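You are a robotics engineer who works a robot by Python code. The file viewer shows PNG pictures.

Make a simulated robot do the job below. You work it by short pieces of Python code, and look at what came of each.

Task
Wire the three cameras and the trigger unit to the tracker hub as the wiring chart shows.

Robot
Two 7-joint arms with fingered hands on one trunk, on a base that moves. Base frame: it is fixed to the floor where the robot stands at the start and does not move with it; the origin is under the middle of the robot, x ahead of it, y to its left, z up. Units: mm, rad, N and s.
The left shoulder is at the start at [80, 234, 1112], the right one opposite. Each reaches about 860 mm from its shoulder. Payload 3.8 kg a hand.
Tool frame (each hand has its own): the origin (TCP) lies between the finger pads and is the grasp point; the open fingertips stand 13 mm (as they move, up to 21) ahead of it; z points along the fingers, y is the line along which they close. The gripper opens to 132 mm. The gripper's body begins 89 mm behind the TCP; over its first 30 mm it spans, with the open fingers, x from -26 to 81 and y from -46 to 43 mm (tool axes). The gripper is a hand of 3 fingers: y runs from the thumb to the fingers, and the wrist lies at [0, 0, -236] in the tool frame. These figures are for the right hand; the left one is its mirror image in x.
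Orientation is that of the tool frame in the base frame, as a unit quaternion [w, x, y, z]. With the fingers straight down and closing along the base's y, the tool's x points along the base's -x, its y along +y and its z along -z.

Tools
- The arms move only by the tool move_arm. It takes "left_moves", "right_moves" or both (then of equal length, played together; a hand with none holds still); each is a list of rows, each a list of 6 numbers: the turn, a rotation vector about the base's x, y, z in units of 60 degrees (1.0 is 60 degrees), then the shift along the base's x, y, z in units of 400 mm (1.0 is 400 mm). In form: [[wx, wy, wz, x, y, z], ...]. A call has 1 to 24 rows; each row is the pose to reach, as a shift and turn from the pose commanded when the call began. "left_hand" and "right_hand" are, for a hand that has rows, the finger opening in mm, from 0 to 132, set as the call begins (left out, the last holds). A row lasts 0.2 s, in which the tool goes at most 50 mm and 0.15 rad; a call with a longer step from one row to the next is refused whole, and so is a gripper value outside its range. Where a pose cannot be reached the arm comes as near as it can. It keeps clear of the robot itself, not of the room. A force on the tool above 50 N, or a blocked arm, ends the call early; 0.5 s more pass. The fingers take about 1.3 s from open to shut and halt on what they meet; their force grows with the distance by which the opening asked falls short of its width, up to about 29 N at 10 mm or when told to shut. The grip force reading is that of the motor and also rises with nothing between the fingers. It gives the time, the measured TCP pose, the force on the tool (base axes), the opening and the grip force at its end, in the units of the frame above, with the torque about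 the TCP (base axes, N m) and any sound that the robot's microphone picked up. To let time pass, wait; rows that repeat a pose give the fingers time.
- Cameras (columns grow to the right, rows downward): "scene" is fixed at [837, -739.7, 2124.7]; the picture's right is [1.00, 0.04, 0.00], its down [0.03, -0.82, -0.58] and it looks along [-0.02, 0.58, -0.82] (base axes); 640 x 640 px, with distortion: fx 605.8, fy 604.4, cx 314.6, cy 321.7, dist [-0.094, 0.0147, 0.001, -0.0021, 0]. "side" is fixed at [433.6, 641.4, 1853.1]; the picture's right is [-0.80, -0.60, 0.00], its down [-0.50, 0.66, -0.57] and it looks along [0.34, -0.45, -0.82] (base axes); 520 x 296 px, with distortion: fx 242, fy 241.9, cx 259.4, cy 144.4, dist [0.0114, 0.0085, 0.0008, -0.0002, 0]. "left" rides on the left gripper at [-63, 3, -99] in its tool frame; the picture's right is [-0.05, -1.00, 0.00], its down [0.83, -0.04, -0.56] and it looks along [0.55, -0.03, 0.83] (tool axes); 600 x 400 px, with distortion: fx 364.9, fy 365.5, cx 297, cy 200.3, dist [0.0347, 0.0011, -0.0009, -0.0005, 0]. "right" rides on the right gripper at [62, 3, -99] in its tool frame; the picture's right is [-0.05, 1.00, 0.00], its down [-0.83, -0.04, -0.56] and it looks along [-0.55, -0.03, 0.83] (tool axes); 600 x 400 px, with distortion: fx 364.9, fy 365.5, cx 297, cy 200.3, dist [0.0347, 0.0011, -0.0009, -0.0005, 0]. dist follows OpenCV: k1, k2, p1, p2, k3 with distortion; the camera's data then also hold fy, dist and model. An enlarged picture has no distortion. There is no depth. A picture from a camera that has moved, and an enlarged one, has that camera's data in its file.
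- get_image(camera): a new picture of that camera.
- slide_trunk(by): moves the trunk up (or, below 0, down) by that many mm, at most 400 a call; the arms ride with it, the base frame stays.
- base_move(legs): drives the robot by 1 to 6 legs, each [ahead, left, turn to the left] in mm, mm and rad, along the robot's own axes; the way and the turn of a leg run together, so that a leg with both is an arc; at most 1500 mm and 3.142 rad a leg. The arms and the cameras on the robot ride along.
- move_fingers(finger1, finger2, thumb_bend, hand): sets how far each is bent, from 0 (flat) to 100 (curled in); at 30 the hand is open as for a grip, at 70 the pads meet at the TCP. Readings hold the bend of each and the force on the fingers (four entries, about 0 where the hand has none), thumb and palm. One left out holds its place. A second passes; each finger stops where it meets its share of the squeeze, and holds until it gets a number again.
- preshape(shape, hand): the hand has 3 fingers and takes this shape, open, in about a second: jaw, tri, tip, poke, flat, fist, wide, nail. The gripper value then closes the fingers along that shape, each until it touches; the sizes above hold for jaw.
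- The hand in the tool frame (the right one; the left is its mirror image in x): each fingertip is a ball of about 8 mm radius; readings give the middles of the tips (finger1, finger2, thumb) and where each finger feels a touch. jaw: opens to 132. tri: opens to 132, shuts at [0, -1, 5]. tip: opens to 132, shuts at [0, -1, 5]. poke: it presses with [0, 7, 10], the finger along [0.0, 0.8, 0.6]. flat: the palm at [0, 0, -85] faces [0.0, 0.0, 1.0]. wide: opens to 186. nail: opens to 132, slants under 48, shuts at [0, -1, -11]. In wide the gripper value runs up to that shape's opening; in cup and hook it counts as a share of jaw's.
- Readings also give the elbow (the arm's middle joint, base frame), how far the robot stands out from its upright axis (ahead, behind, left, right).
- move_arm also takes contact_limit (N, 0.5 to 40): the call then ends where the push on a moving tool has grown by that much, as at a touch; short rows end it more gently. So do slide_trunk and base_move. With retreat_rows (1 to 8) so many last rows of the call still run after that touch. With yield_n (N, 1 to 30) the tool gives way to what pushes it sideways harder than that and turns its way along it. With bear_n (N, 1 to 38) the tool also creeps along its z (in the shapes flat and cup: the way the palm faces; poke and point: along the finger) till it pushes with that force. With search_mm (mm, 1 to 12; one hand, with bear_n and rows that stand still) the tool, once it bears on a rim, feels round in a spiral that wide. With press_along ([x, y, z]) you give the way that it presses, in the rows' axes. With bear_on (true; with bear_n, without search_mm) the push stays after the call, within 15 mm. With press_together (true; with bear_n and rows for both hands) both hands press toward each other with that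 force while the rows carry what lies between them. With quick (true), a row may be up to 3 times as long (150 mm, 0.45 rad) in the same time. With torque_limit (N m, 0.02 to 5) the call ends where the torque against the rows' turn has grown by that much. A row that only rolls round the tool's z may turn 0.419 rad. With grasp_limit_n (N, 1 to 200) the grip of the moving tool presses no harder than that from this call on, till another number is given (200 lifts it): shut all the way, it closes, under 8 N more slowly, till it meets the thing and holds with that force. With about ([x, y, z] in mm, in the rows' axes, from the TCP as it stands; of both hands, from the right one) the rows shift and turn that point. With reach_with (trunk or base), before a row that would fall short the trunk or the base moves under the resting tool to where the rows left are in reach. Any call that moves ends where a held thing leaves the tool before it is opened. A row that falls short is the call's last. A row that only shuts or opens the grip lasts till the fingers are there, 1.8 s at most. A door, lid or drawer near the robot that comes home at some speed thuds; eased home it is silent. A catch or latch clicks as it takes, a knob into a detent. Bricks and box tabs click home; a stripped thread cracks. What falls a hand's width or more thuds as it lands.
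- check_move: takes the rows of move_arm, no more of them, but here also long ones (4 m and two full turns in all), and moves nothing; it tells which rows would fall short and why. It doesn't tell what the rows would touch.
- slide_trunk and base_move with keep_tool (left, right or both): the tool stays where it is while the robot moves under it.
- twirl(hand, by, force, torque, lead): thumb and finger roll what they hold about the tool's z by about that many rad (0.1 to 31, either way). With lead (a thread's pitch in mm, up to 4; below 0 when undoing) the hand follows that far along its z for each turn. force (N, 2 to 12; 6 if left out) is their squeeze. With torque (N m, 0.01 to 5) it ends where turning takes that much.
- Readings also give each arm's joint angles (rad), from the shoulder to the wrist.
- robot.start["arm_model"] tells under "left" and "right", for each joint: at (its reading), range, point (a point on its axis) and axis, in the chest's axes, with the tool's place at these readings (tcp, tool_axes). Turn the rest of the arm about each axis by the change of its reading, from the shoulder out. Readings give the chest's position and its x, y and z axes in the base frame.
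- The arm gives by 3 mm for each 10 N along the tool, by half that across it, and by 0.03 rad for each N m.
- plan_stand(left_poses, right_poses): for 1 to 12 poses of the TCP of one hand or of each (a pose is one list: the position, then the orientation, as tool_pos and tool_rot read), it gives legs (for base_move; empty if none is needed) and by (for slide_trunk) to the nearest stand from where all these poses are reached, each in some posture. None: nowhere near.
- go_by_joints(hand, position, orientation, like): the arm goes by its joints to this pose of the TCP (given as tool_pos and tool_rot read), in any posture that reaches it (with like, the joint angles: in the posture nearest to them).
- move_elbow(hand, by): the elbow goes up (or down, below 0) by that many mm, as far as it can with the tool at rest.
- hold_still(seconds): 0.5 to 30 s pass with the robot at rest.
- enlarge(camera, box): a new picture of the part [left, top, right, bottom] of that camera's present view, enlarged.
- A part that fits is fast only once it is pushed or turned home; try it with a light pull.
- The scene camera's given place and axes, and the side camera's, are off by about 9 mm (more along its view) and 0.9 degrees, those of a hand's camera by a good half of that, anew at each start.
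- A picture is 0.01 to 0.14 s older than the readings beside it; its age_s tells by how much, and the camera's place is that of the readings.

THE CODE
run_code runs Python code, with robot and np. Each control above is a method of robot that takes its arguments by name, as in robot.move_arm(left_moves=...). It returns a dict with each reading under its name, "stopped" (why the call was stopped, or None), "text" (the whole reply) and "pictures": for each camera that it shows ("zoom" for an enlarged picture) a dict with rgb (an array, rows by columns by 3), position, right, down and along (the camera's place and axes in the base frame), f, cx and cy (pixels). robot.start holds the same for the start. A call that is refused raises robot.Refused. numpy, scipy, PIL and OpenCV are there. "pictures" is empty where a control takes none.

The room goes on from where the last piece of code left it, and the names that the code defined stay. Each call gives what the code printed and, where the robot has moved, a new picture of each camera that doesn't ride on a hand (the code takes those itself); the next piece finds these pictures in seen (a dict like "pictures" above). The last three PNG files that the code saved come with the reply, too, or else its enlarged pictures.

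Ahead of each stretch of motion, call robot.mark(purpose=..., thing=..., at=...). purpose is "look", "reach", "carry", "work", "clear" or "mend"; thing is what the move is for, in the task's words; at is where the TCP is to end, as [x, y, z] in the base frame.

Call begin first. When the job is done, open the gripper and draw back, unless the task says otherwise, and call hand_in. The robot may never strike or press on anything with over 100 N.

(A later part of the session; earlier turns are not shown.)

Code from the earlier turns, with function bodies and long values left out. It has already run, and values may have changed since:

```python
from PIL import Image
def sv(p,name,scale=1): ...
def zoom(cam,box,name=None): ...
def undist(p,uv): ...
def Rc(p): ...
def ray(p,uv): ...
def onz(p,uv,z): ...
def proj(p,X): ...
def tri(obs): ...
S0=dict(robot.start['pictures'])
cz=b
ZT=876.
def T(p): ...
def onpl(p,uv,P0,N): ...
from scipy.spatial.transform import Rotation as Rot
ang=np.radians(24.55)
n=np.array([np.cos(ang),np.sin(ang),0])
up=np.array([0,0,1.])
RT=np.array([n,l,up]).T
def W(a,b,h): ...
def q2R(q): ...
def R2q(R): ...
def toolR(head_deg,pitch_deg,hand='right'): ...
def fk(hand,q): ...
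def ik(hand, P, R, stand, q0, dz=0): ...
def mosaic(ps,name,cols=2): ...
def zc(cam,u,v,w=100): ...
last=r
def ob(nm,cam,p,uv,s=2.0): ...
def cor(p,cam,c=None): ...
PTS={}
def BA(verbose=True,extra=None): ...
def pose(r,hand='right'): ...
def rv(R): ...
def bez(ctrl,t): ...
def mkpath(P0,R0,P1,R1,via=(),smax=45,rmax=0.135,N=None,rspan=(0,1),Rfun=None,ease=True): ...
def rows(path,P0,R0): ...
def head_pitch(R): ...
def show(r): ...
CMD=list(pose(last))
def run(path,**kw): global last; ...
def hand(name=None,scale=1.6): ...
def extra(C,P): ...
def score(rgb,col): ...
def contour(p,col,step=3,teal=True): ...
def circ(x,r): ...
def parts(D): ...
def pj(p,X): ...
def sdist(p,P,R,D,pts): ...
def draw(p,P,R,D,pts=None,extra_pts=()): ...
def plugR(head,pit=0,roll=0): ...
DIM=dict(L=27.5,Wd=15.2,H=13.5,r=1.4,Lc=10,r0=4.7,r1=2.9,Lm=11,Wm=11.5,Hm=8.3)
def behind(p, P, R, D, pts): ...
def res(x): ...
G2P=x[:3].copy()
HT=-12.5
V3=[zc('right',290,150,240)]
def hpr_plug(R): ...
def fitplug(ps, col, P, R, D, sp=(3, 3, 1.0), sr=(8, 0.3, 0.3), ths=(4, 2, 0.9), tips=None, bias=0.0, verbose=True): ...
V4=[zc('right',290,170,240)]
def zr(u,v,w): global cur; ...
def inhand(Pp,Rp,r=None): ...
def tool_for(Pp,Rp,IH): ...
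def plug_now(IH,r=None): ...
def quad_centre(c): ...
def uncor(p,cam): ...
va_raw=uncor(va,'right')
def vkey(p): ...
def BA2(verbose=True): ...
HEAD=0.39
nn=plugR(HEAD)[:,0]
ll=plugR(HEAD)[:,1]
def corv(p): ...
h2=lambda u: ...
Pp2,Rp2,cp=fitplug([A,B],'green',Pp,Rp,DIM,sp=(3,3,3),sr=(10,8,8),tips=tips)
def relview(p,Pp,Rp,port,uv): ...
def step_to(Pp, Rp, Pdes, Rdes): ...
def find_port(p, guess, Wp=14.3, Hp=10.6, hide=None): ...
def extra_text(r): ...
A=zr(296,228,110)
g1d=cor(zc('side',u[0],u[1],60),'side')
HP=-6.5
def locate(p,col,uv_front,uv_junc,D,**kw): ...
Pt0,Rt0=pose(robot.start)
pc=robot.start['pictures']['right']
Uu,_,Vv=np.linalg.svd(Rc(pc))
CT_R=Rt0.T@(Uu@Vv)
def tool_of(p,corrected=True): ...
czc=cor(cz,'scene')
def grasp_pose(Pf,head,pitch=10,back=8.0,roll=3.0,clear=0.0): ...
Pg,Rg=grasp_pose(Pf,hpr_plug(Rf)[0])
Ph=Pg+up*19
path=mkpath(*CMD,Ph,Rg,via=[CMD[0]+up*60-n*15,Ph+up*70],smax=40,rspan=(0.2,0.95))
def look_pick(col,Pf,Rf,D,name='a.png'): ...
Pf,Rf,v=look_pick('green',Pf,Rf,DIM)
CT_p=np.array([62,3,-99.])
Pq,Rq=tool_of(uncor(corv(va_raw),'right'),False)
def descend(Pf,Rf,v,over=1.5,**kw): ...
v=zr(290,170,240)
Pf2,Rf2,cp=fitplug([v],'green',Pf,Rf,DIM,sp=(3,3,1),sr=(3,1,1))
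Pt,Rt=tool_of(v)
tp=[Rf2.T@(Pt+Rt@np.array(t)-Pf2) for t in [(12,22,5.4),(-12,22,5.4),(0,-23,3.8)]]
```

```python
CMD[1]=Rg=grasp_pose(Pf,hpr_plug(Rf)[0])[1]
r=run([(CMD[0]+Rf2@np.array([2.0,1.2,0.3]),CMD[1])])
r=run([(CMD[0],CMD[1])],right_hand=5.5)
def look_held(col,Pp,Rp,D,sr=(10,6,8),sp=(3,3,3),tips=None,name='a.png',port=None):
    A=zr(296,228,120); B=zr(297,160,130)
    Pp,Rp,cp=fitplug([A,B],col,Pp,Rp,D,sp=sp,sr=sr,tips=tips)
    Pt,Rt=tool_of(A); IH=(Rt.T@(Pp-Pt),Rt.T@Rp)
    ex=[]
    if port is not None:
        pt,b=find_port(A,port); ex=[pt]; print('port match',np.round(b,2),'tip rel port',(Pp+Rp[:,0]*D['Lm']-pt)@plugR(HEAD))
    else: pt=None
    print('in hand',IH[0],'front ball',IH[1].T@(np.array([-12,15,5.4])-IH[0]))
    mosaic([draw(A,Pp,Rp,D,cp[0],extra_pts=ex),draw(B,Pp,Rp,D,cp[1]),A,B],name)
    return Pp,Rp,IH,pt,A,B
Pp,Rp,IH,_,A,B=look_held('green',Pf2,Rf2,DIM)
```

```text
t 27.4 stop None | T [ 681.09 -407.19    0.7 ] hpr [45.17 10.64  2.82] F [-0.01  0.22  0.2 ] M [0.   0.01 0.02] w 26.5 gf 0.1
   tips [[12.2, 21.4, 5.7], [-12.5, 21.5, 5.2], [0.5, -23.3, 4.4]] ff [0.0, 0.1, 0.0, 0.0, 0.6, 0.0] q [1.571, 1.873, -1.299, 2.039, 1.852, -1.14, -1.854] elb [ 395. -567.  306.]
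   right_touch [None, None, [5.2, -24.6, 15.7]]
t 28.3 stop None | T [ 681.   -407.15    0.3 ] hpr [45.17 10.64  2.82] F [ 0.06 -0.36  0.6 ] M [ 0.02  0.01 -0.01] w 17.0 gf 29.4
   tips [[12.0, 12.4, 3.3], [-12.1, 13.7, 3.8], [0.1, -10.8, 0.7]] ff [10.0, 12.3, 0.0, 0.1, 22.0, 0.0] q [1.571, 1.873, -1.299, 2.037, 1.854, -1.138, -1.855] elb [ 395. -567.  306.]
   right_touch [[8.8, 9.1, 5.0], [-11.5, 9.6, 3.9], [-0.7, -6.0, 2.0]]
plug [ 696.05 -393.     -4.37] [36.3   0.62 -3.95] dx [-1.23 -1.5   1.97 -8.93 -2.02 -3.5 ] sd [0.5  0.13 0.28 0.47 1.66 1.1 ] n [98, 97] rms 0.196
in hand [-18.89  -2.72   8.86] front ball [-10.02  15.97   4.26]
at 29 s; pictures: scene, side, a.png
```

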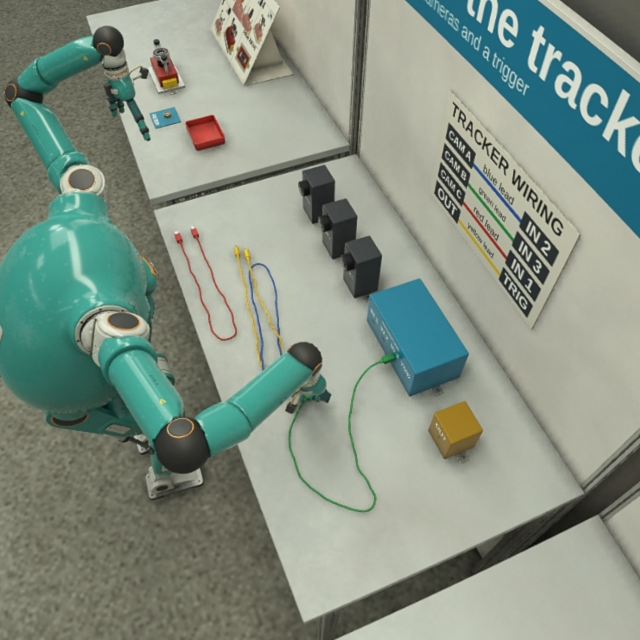

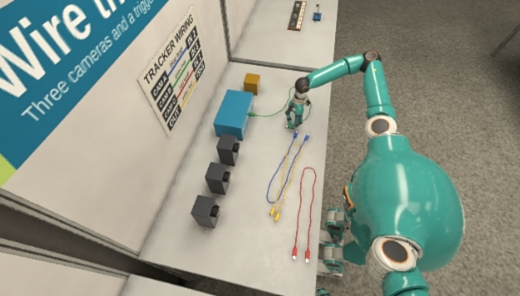

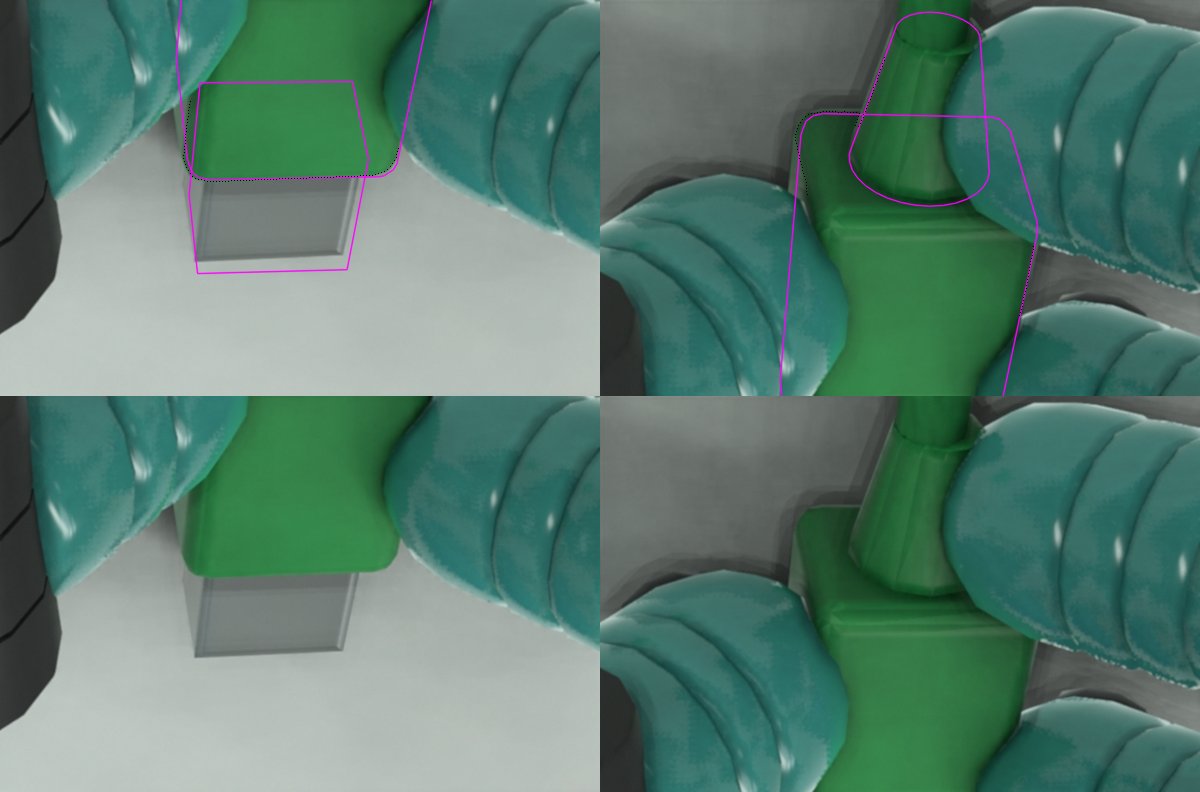

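```python
def mtips(c_right,c_left,D,view=0): 
    LS=D['Lm']-1.5
    return [(view,[LS,-D['Wm']/2,D['Hm']/2],np.array(c_right,float),0.7),(view,[LS,D['Wm']/2,D['Hm']/2],np.array(c_left,float),0.7)]
Pp,Rp,cp=fitplug([A,B],'green',Pp,Rp,DIM,sp=(3,3,3),sr=(10,6,8),tips=mtips((195,260),(343,254),DIM))
Pt,Rt=tool_of(A); IH=(Rt.T@(Pp-Pt),Rt.T@Rp)
port=PTS['CB'].copy()
Pt1,Rt1=tool_for(port-nn*(12.5+16),plugR(HEAD,1.0,-1.5),IH); print(T(Pt1),head_pitch(Rt1))
robot.mark(purpose='carry',thing='green lead plug to CAM B',at=[float(v) for v in tool_for(port,plugR(HEAD),IH)[0]])
path=mkpath(*CMD,Pt1,Rt1,via=[CMD[0]+up*75+n*30,W(840,-380,70),W(830,-120,60),W(790,0,45)],smax=38,rmax=0.12,rspan=(0.3,0.95))
print(len(path),[T(p).round() for p,_ in path])
print(robot.check_move(right_moves=rows(path,*CMD))['text'][:100])
r=run(path+[path[-1]],grasp_limit_n=16)
p6=hand('b.png')
Pp,Rp,IH2,pt,A,B=look_held('green',*plug_now(IH),DIM,port=port)
```

```text
plug [ 696.15 -393.24   -4.39] [35.83  0.26 -4.99] dx [-0.06 -0.24 -0.04 -0.44  0.39 -1.05] sd [0.24 0.06 0.22 0.15 0.32 0.47] n [98, 94] rms 0.227
[849.45  -0.73  35.97] (np.float64(9.926786666633975), np.float64(11.94494779216193), np.float64(6.260283638979138))
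15 [array([ 689., -406.,   15.]), array([ 715., -397.,   39.]), array([ 742., -377.,   52.]), array([ 764., -349.,   58.]), array([ 780., -317.,   61.]), array([ 793., -283.,   62.]), array([ 801., -248.,   61.]), array([ 808., -212.,   60.]), array([ 812., -176.,   58.]), array([ 815., -140.,   55.]), array([ 816., -103.,   52.]), array([818., -67.,  49.]), array([822., -31.,  44.]), array([837.,  -3.,  38.]), array([849.,  -1.,  36.])]
every row is in reach
right fingertips at the last pose, as now bent (base frame): [[757.0, 358.0, 9
t 32.0 stop None | T [848.13  -0.1   35.5 ] hpr [ 9.96 12.56  6.13] F [-0.73 -0.88  0.1 ] M [-0.01  0.    0.  ] w 15.0 gf 16.3
   tips [[12.2, 12.6, 3.9], [-12.0, 13.9, 4.8], [0.6, -12.1, 2.2]] ff [6.3, 7.3, 0.1, 0.0, 12.7, 0.1] q [2.016, 0.632, -1.33, 1.356, 1.539, -1.365, -0.565] elb [ 652. -297.  261.]
   right_touch [[9.2, 9.3, 5.4], [-9.2, 8.3, 5.9], [-1.3, -5.9, 2.5]]
plug [867.8    2.05  28.5 ] [-0.14  2.77 -2.86] dx [-0.78  1.11 -2.08 -0.53 -1.13 -1.35] sd [0.41 0.08 0.24 0.49 1.39 0.98] n [101, 94] rms 0.073
port match [69.19  0.05 -1.05] tip rel port [-17.92   1.52  -0.73]
in hand [-18.82  -3.37   9.36] front ball [-10.36  16.11   5.7 ]
at 32 s; pictures: scene, side, b.png, a.png
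```

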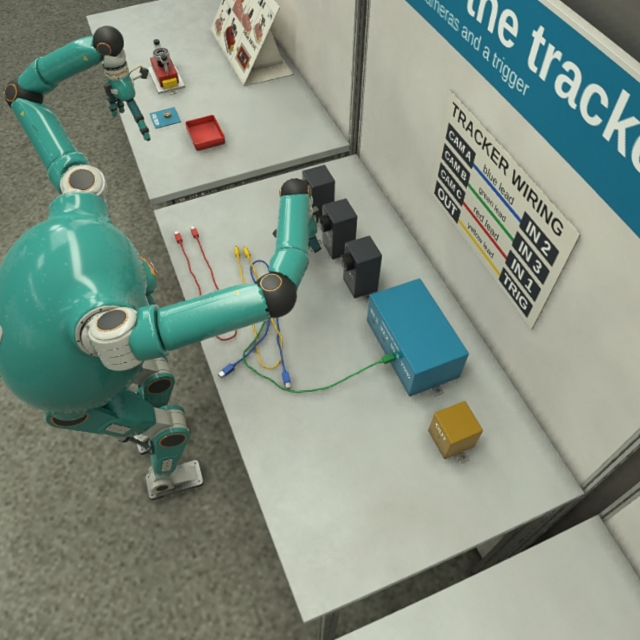

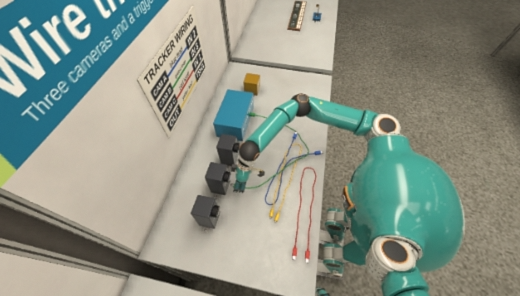

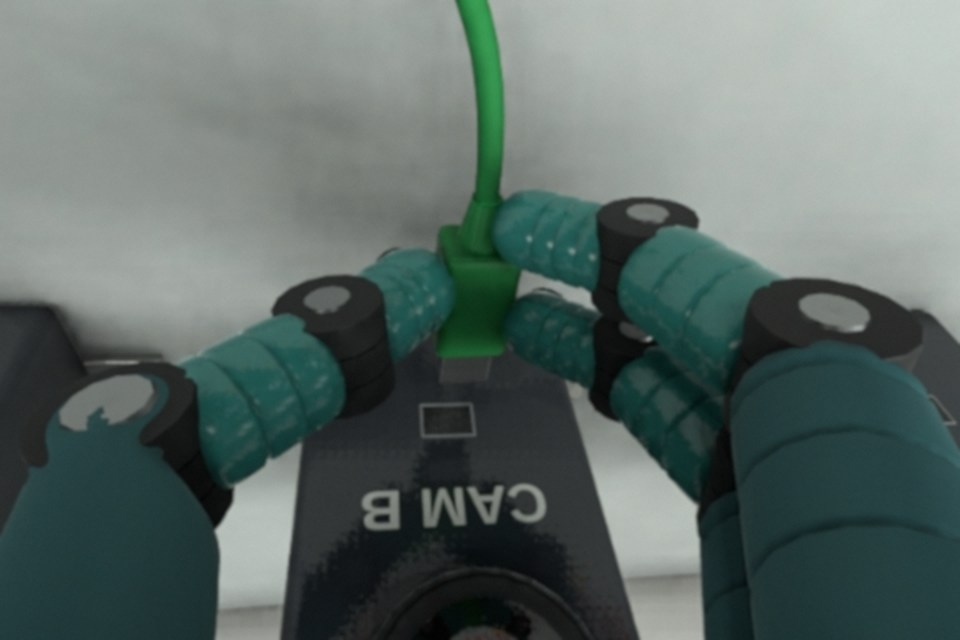

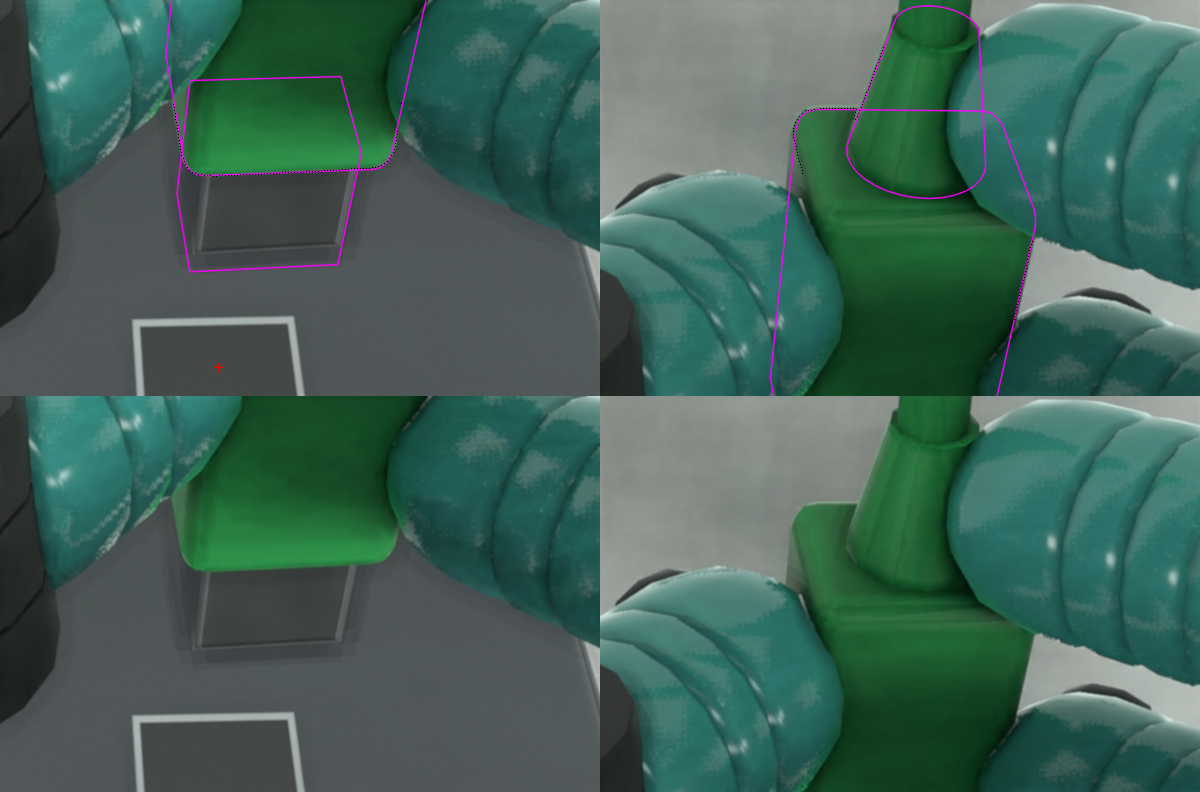

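```python
Pp,Rp,cp=fitplug([A,B],'green',Pp,Rp,DIM,sp=(3,3,3),sr=(10,6,8),tips=mtips((193,254),(341,246),DIM))
Pt,Rt=tool_of(A); IH=(Rt.T@(Pp-Pt),Rt.T@Rp)
C=zr(282,262,100); pt,b=find_port(C,port); print(b,T(pt),'tip rel port',(Pp+Rp[:,0]*DIM['Lm']-pt)@plugR(HEAD))
u=proj(cor(S0['side'],'side'),port-n*15)[0]; vd=cor(zc('side',u[0],u[1],40),'side')
u=proj(cor(S0['scene'],'scene'),port-n*15)[0]; vs=cor(zc('scene',u[0],u[1],50),'scene')
mosaic([C,draw(vd,Pp,Rp,DIM,extra_pts=[pt])],'a.png'); mosaic([draw(vs,Pp,Rp,DIM,extra_pts=[pt]),zc('scene',265,365,120)],'b.png')
```

```text
plug [867.41   2.07  28.58] [ 0.41  0.99 -2.4 ] dx [-0.38  0.01  0.1   0.64  1.75  0.48] sd [0.21 0.07 0.2  0.15 0.3  0.45] n [101, 93] rms 0.075
(np.float64(91.98104496624998), np.float64(0.09999999999999992), np.float64(-1.05)) [898.28   0.67  29.84] tip rel port [-18.29   1.61  -1.04]
at 32 s; pictures: a.png, b.png
```

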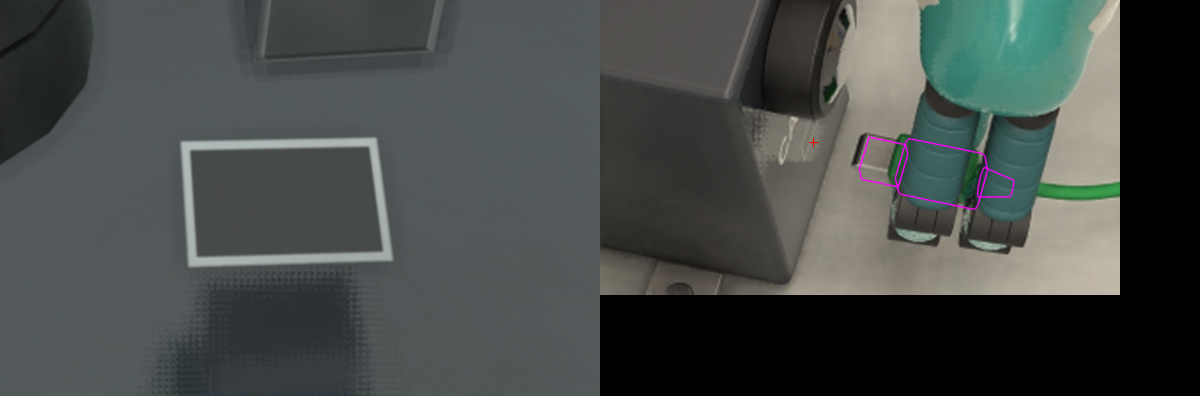

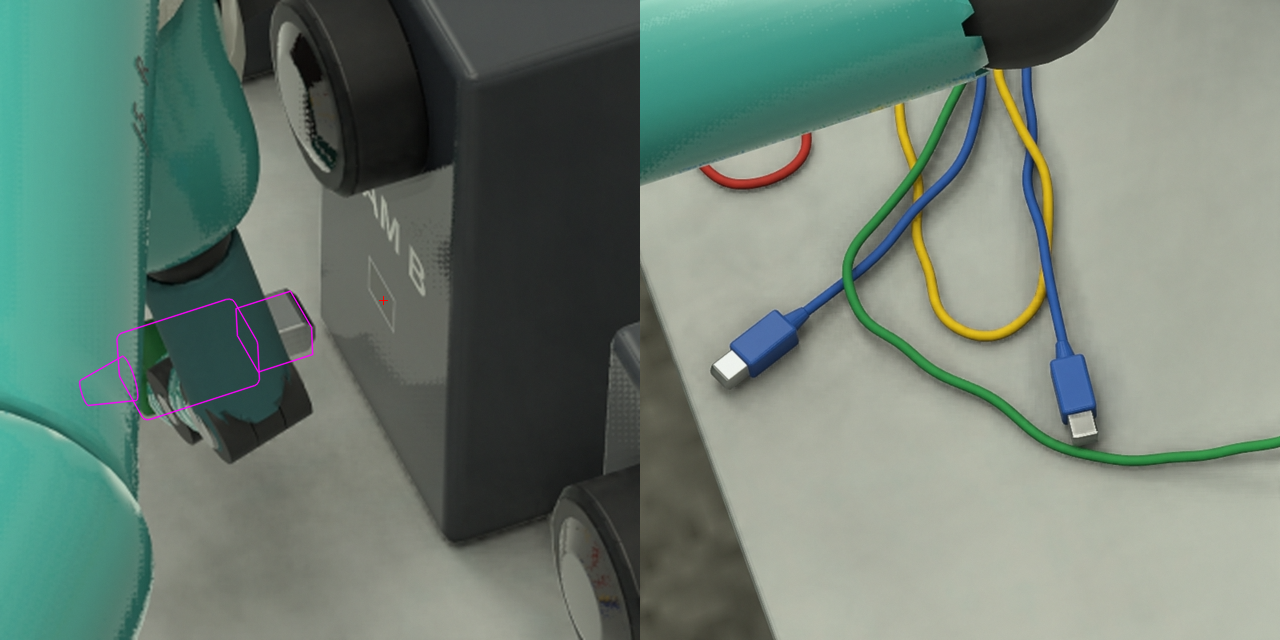

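```python
def side_view(X,w=36,cam='side'):
    u=proj(cor(S0[cam],cam),X)[0]; return cor(zc(cam,u[0],u[1],w),cam)
def rel_now(IH,port,D,name='a.png'):
    A=zr(290,232,120); Pt,Rt=tool_of(A); Pp,Rp=Pt+Rt@IH[0],Rt@IH[1]
    pt,b=find_port(A,port); e=(Pp+Rp[:,0]*D['Lm']-pt)@plugR(HEAD)
    print('port match',np.round(b,2),'tip rel port',e,'plug hpr',hpr_plug(Rp))
    mosaic([draw(A,Pp,Rp,D,extra_pts=[pt]),side_view(port-n*15)],name)
    return e,Pp,Rp
robot.mark(purpose='work',thing='green lead plug into CAM B',at=[float(v) for v in tool_for(port,plugR(HEAD),IH)[0]])
Rd=plugR(HEAD,1.0,-2.0)
P1,R1=step_to(Pp,Rp,pt-nn*4-Rd[:,0]*DIM['Lm'],Rd)
r=run(mkpath(*CMD,P1,R1,N=3)+[(P1,R1)],contact_limit=5)
e,Pp,Rp=rel_now(IH,port,DIM)
```

```text
t 33.4 stop None | T [864.12  -2.89  36.2 ] hpr [10.07 12.87  6.64] F [-0.05  0.13  0.6 ] M [ 0.01 -0.04  0.01] w 15.0 gf 16.4
   tips [[12.2, 12.6, 3.9], [-12.0, 13.9, 4.8], [0.6, -12.1, 2.2]] ff [6.3, 7.4, 0.0, 0.0, 12.8, 0.0] q [2.012, 0.614, -1.321, 1.283, 1.545, -1.361, -0.627] elb [ 652. -289.  256.]
   right_touch [[8.8, 8.9, 5.3], [-10.0, 8.8, 5.1], [-0.8, -6.5, 2.8]]
port match [57.72 -0.45  0.05] tip rel port [-2.41 -0.28  0.17] plug hpr [ 0.44  1.11 -1.95]
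at 34 s; pictures: scene, side, a.png
```

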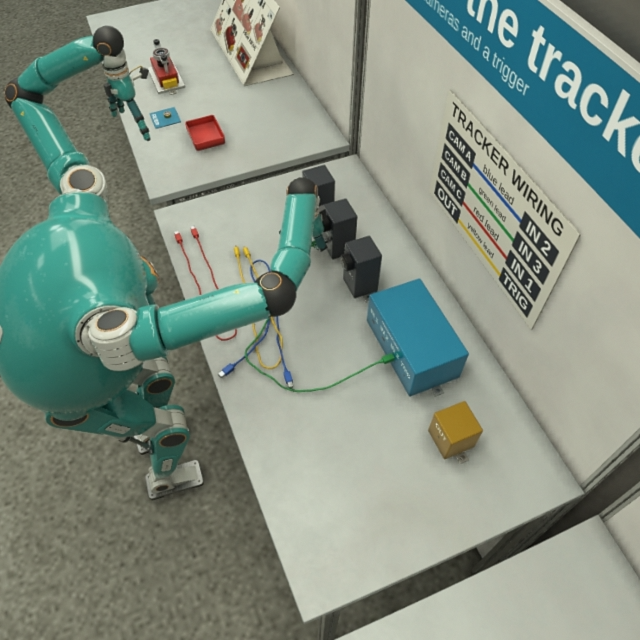

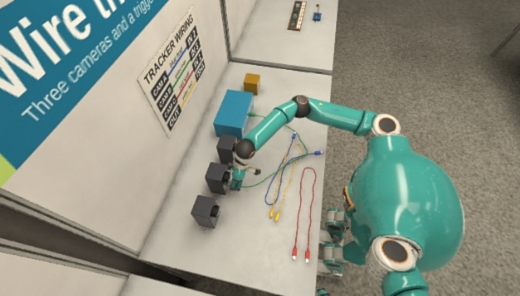

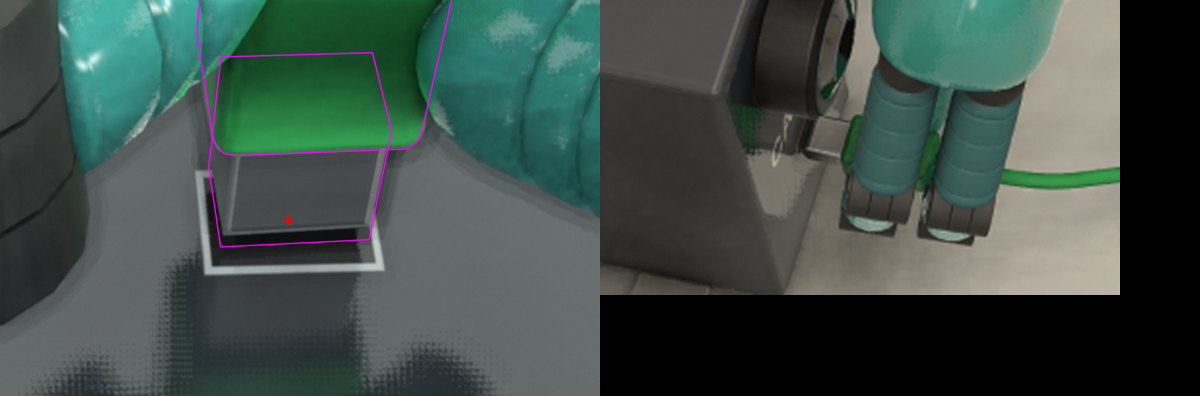

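```python
def push(e,D,over=6.0,lim=18,**kw):
    global HOME
    base=CMD[0]-ll*e[1]-up*e[2]; tot=-e[0]+D['Lm']; HOME=base+nn*tot
    ss=list(np.linspace(2,tot-3,5))+list(np.linspace(tot-1,tot+over,4))+[tot+over]
    r=run([(base+nn*s,CMD[1]) for s in ss],contact_limit=lim,**kw); print(extra_text(r))
    return r
r=push(e,DIM)
mosaic([zr(290,232,120),side_view(port-n*15),side_view(port-n*15,50,'scene')['rgb'][100:496,:600],hand()],'a.png')
```

```text
t 35.9 stop None | T [878.66  -0.41  37.4 ] hpr [10.15 12.29  6.69] F [-15.27  -2.15   3.2 ] M [-0.01  0.08  0.07] w 15.0 gf 16.1
   tips [[12.2, 12.6, 3.9], [-12.0, 13.9, 4.8], [0.6, -12.1, 2.2]] ff [11.4, 7.4, 0.0, 0.0, 15.7, 0.1] q [2.014, 0.571, -1.311, 1.164, 1.56, -1.37, -0.707] elb [ 655. -274.  256.]
   right_touch [[9.1, 10.2, 4.9], [-10.0, 8.8, 4.7], [-0.9, -6.1, 3.3]]
   heard snap
['heard: snap']
at 36 s; pictures: scene, side, a.png
```

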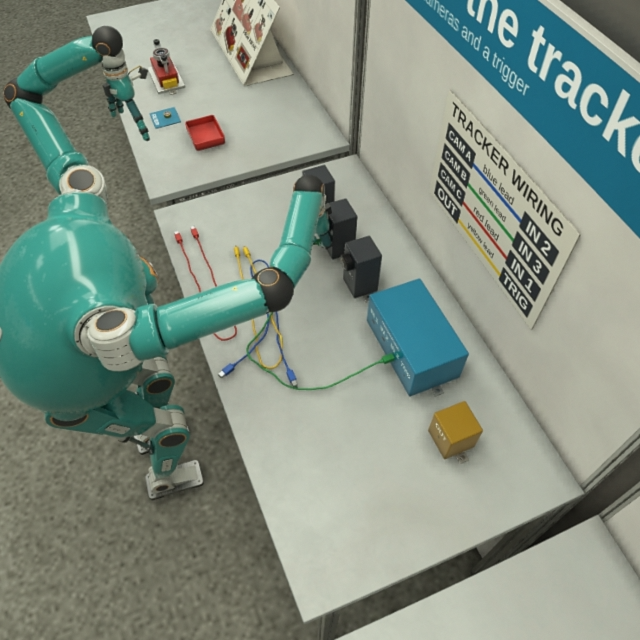

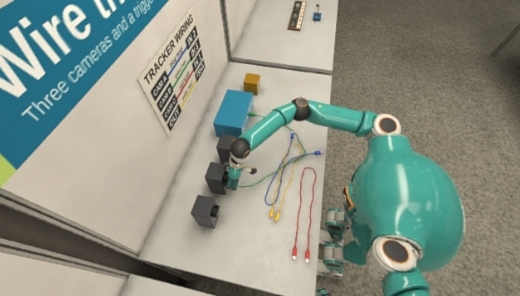

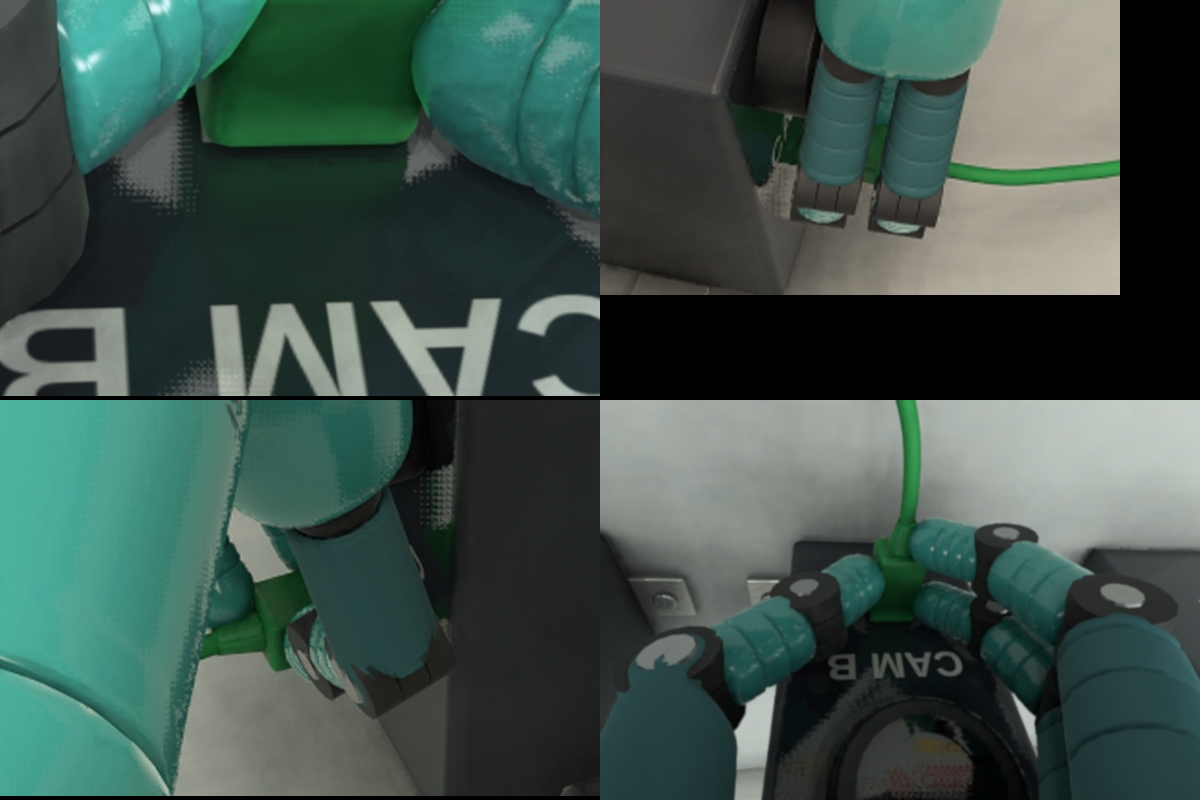

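```python
def pull(what,back=7.5):
    robot.mark(purpose='work',thing='light pull on '+what,at=[float(v) for v in pose(last)[0]])
    c0=CMD[0].copy()
    r=run([(c0-nn*s,CMD[1]) for s in (back*0.5,back,back,back)]); print(extra_text(r),'mean',np.array(r['right_mean force'])@RT)
    return r
r=pull('green plug in CAM B')
sv(zr(290,232,120),'c.png')
Ld=side_view(W(660,-150,-6),190); sv(Ld,'a.png',2.2)
Ls=side_view(W(640,-200,-6),200,'scene'); sv(Ls,'b.png',1.5)
```

```text
t 36.8 stop None | T [877.35  -1.35  37.9 ] hpr [10.07 12.76  6.67] F [-0.98  0.01  2.1 ] M [0.02 0.01 0.02] w 15.0 gf 15.8
   tips [[12.2, 12.6, 3.9], [-12.0, 13.9, 4.8], [0.6, -12.1, 2.2]] ff [7.1, 8.0, 0.0, 0.0, 13.8, 0.0] q [2.014, 0.583, -1.309, 1.196, 1.548, -1.368, -0.682] elb [ 656. -279.  256.]
   right_touch [[8.5, 8.7, 4.9], [-9.7, 8.4, 7.1], [-1.6, -5.1, 2.5]]
[] mean [-1.14 -1.05  1.38]
at 37 s; pictures: scene, side, c.png, a.png, b.png
```

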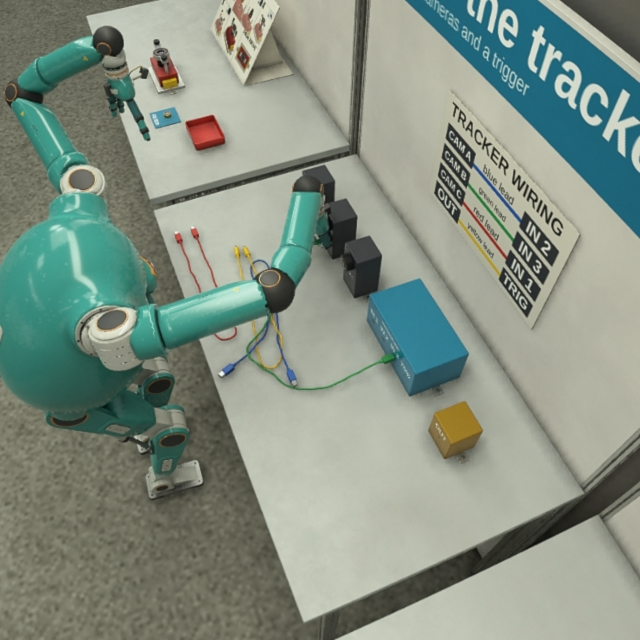

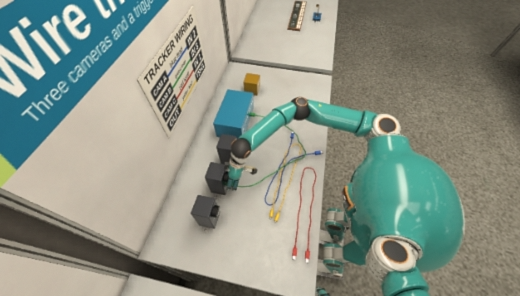

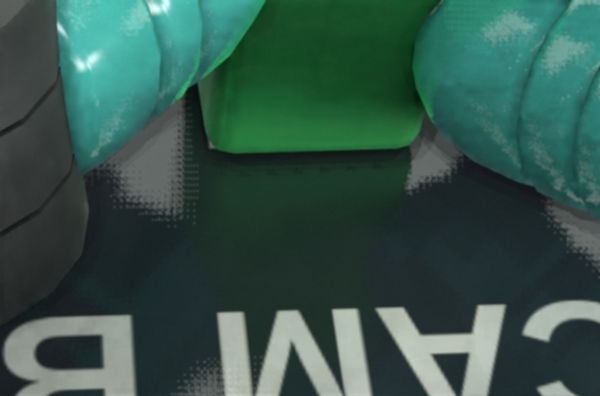

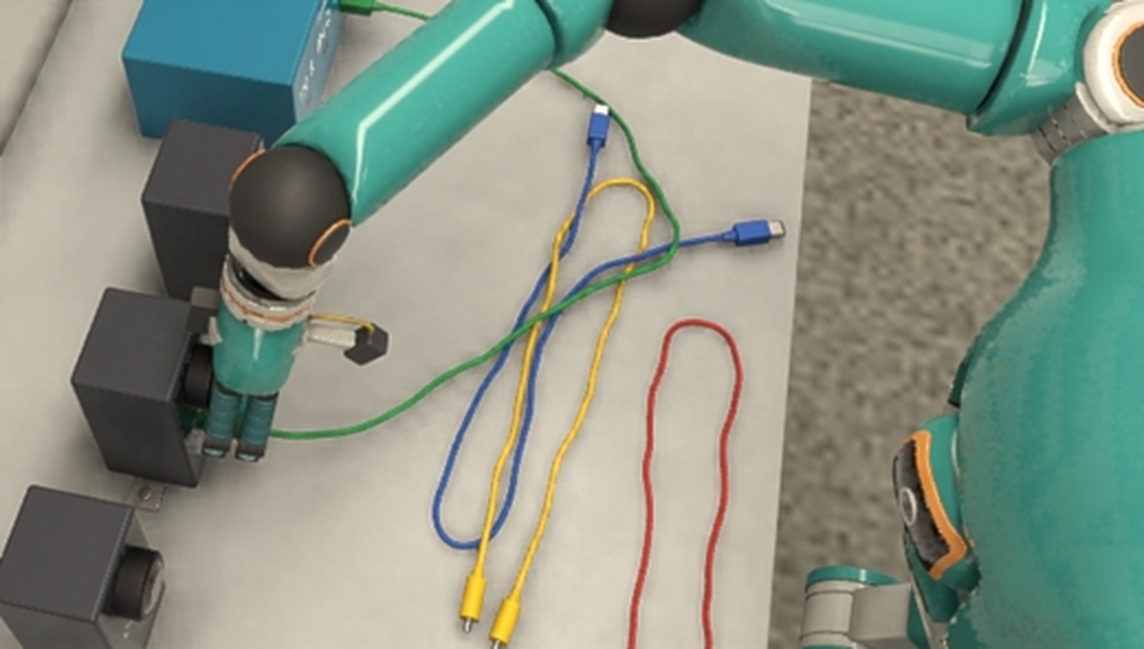

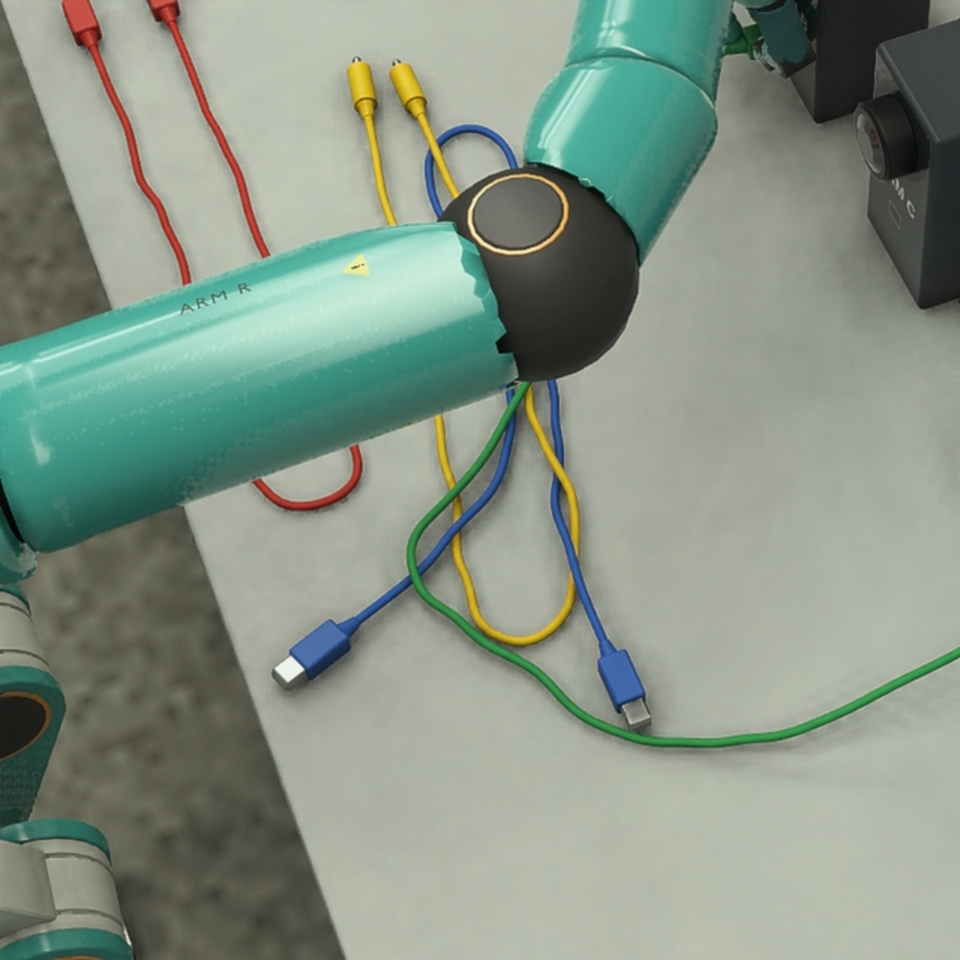

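```python
r=run([(CMD[0]-nn*2.0,CMD[1])]*3); print('mean',np.array(r['right_mean force'])@RT)
c=zr(290,232,120)
b2v=side_view(W(668,-345,-6),50,'scene'); b1v=side_view(W(540,-255,-6),60,'scene')
mosaic([b2v,b1v],'a.png'); sv(c,'b.png')
```

```text
t 38.2 stop None | T [878.23  -0.87  35.8 ] hpr [ 9.96 12.76  6.69] F [ 2.72 -1.02  1.8 ] M [0.01 0.02 0.01] w 14.9 gf 16.5
   tips [[12.2, 12.6, 3.9], [-12.0, 13.9, 4.8], [0.6, -12.1, 2.2]] ff [6.2, 8.3, 0.0, 0.0, 13.8, 0.1] q [2.012, 0.585, -1.311, 1.203, 1.545, -1.367, -0.677] elb [ 658. -279.  256.]
   right_touch [[10.3, 9.1, 4.4], [-9.8, 8.9, 4.8], [-0.3, -5.4, 3.0]]
mean [ 3.31 -0.63  2.02]
at 38 s; pictures: scene, side, a.png, b.png
```

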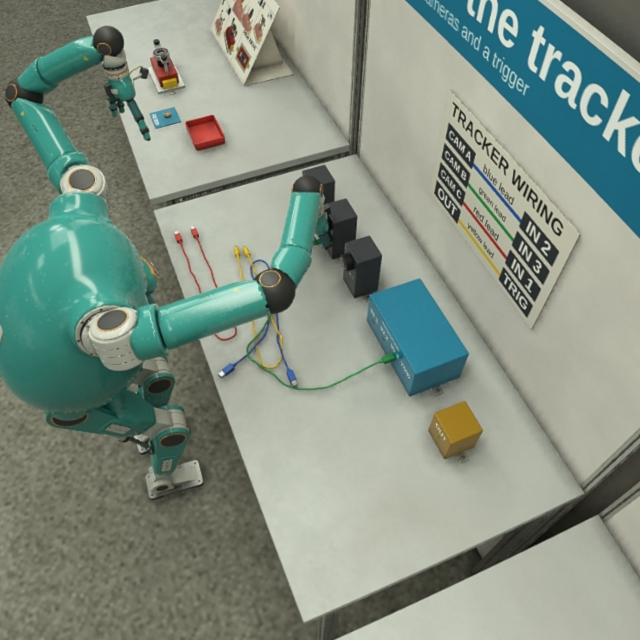

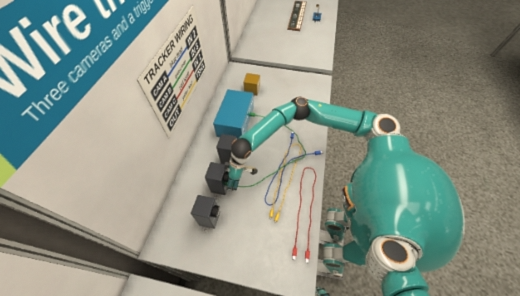

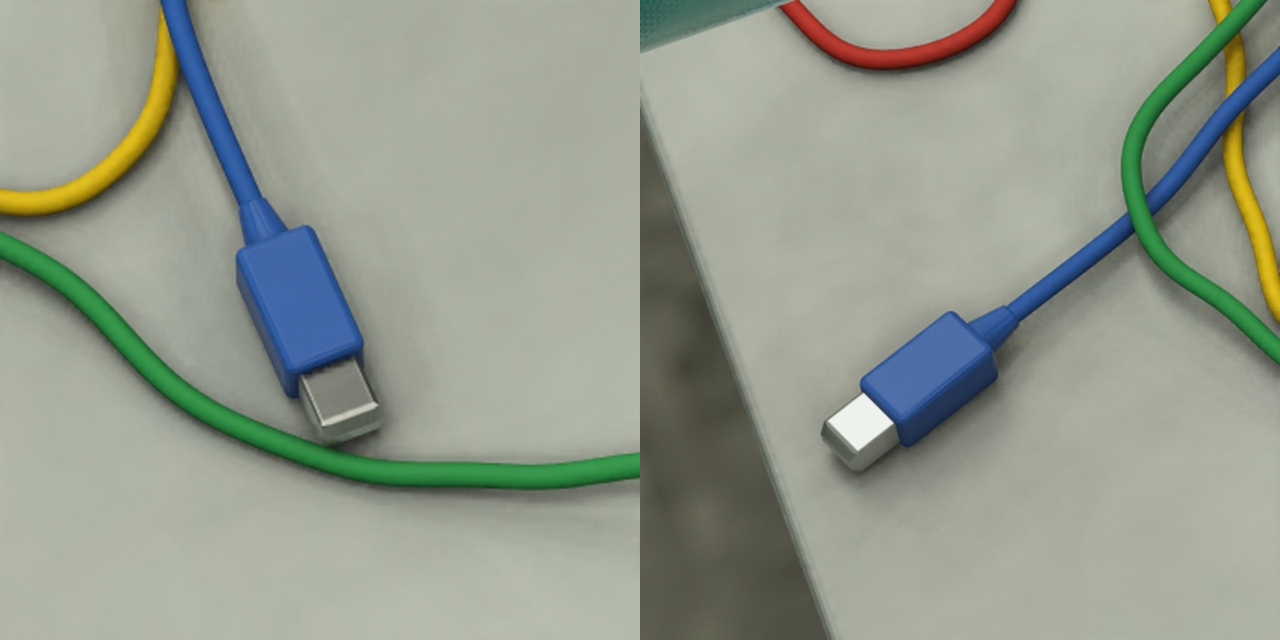

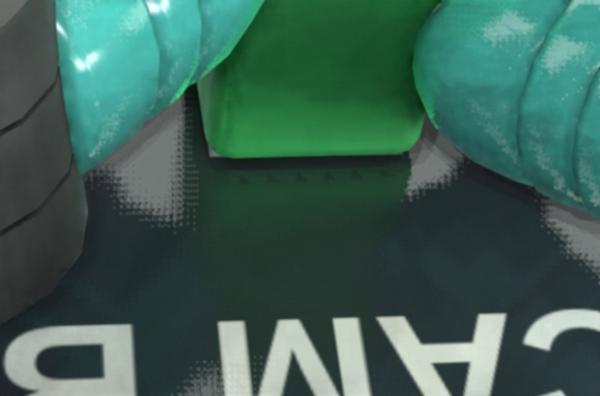

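```python
Pf,Rf,cp=locate(b2v,'blue',(352,425),(252,204),DIM)
Pb1,Rb1,_=locate(b1v,'blue',(195,450),(373,314),DIM)
print('edge a',T(onz(b1v,(130,450),ZT+HT)))
GP=dict(pitch=10,back=7.5,roll=1.5,clear=1.2)
def turn_fun(R0,R1,dyaw):
    # turn by a given yaw (deg), the rest blended in
    Ry=Rot.from_rotvec(up*np.radians(dyaw)).as_matrix(); w=rv((Ry@R0).T@R1)
    return lambda f: Rot.from_rotvec(up*np.radians(dyaw)*f).as_matrix()@R0@Rot.from_rotvec(w*f).as_matrix()
def release(what,opening=27):
    robot.mark(purpose='clear',thing=what,at=[float(v) for v in CMD[0]+up*40-n*45])
    return run([(CMD[0]+nn*1.0,CMD[1])],right_hand=opening)
def reach(what,Pf,Rf,via,dyaw=None,rspan=(0.15,0.95),gp=None,hover=19,**kw):
    Pg,Rg=grasp_pose(Pf,hpr_plug(Rf)[0],**(gp or GP)); Ph=Pg+up*hover
    if dyaw is None: dyaw=hpr_plug(Rf)[0]-head_pitch(CMD[1])[0]
    path=mkpath(*CMD,Ph,Rg,via=via+[Ph+up*80],smax=42,rspan=rspan,Rfun=turn_fun(CMD[1],Rg,dyaw))
    print(len(path),'grasp',T(Pg),[T(p).round() for p,_ in path[:6]])
    chk=robot.check_move(right_moves=rows(path,*CMD))['text']
    if not chk.startswith('every row'): print(chk); return None
    robot.mark(purpose='reach',thing=what,at=[float(v) for v in Pg])
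    return run(path+[path[-1]],**kw)
release('green plug in CAM B')
r=reach('blue lead, first plug',Pf,Rf,[CMD[0]-n*70+up*25,W(760,-120,110)])
if r: Pf,Rf,v=look_pick('blue',Pf,Rf,DIM)
```

```text
plug [ 665.44 -350.6    -6.53] [-89.82   0.03   9.26] dx [-2.75  0.43 -0.03 -0.52 -0.03  9.26] sd [0.18 0.08 0.3  0.22 0.3  0.42] n [118] rms 0.194
plug [ 516.81 -271.35   -6.59] [-157.86    0.19   -6.19] dx [ 1.14 -0.01 -0.09  0.59 -0.19 -6.19] sd [0.16 0.2  0.32 0.36 0.38 0.88] n [94] rms 0.253
edge a [ 491.2  -267.05  -12.5 ]
t 39.2 stop None | T [878.28  -1.    35.5 ] hpr [10.05 12.61  6.6 ] F [-0.27 -0.1   0.1 ] M [ 0.01 -0.04 -0.01] w 27.5 gf 0.1
   tips [[12.5, 21.4, 6.3], [-12.2, 21.2, 5.0], [-0.7, -23.3, 4.3]] ff [0.0, 0.2, 0.1, 0.0, 0.0, 0.0] q [2.012, 0.581, -1.309, 1.199, 1.545, -1.368, -0.679] elb [ 655. -278.  256.]
16 grasp [ 665.35 -330.22    1.26] [array([859.,  -5.,  43.]), array([832., -21.,  56.]), array([817., -37.,  63.]), array([802., -57.,  70.]), array([787., -80.,  76.]), array([ 772., -106.,   81.])]
t 42.9 stop None | T [ 667.9  -331.14   19.5 ] hpr [-89.68  10.34   1.3 ] F [0.31 0.19 0.  ] M [0.02 0.01 0.02] w 27.5 gf 0.1
   tips [[12.5, 21.4, 6.3], [-12.2, 21.2, 5.0], [-0.7, -23.3, 4.3]] ff [0.1, 0.1, 0.1, 0.0, 0.1, 0.1] q [1.904, 1.552, -1.431, 2.218, 1.616, -1.546, 1.079] elb [ 497. -532.  300.]
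plug [ 664.57 -352.75   -9.1 ] [-88.71  -3.2    1.51] dx [ 2.15 -1.28 -2.4   0.57  3.37 -7.77] sd [0.46 0.08 0.38 0.38 1.38 0.55] n [196] rms 0.208
at 43 s; pictures: scene, side, a.png
```

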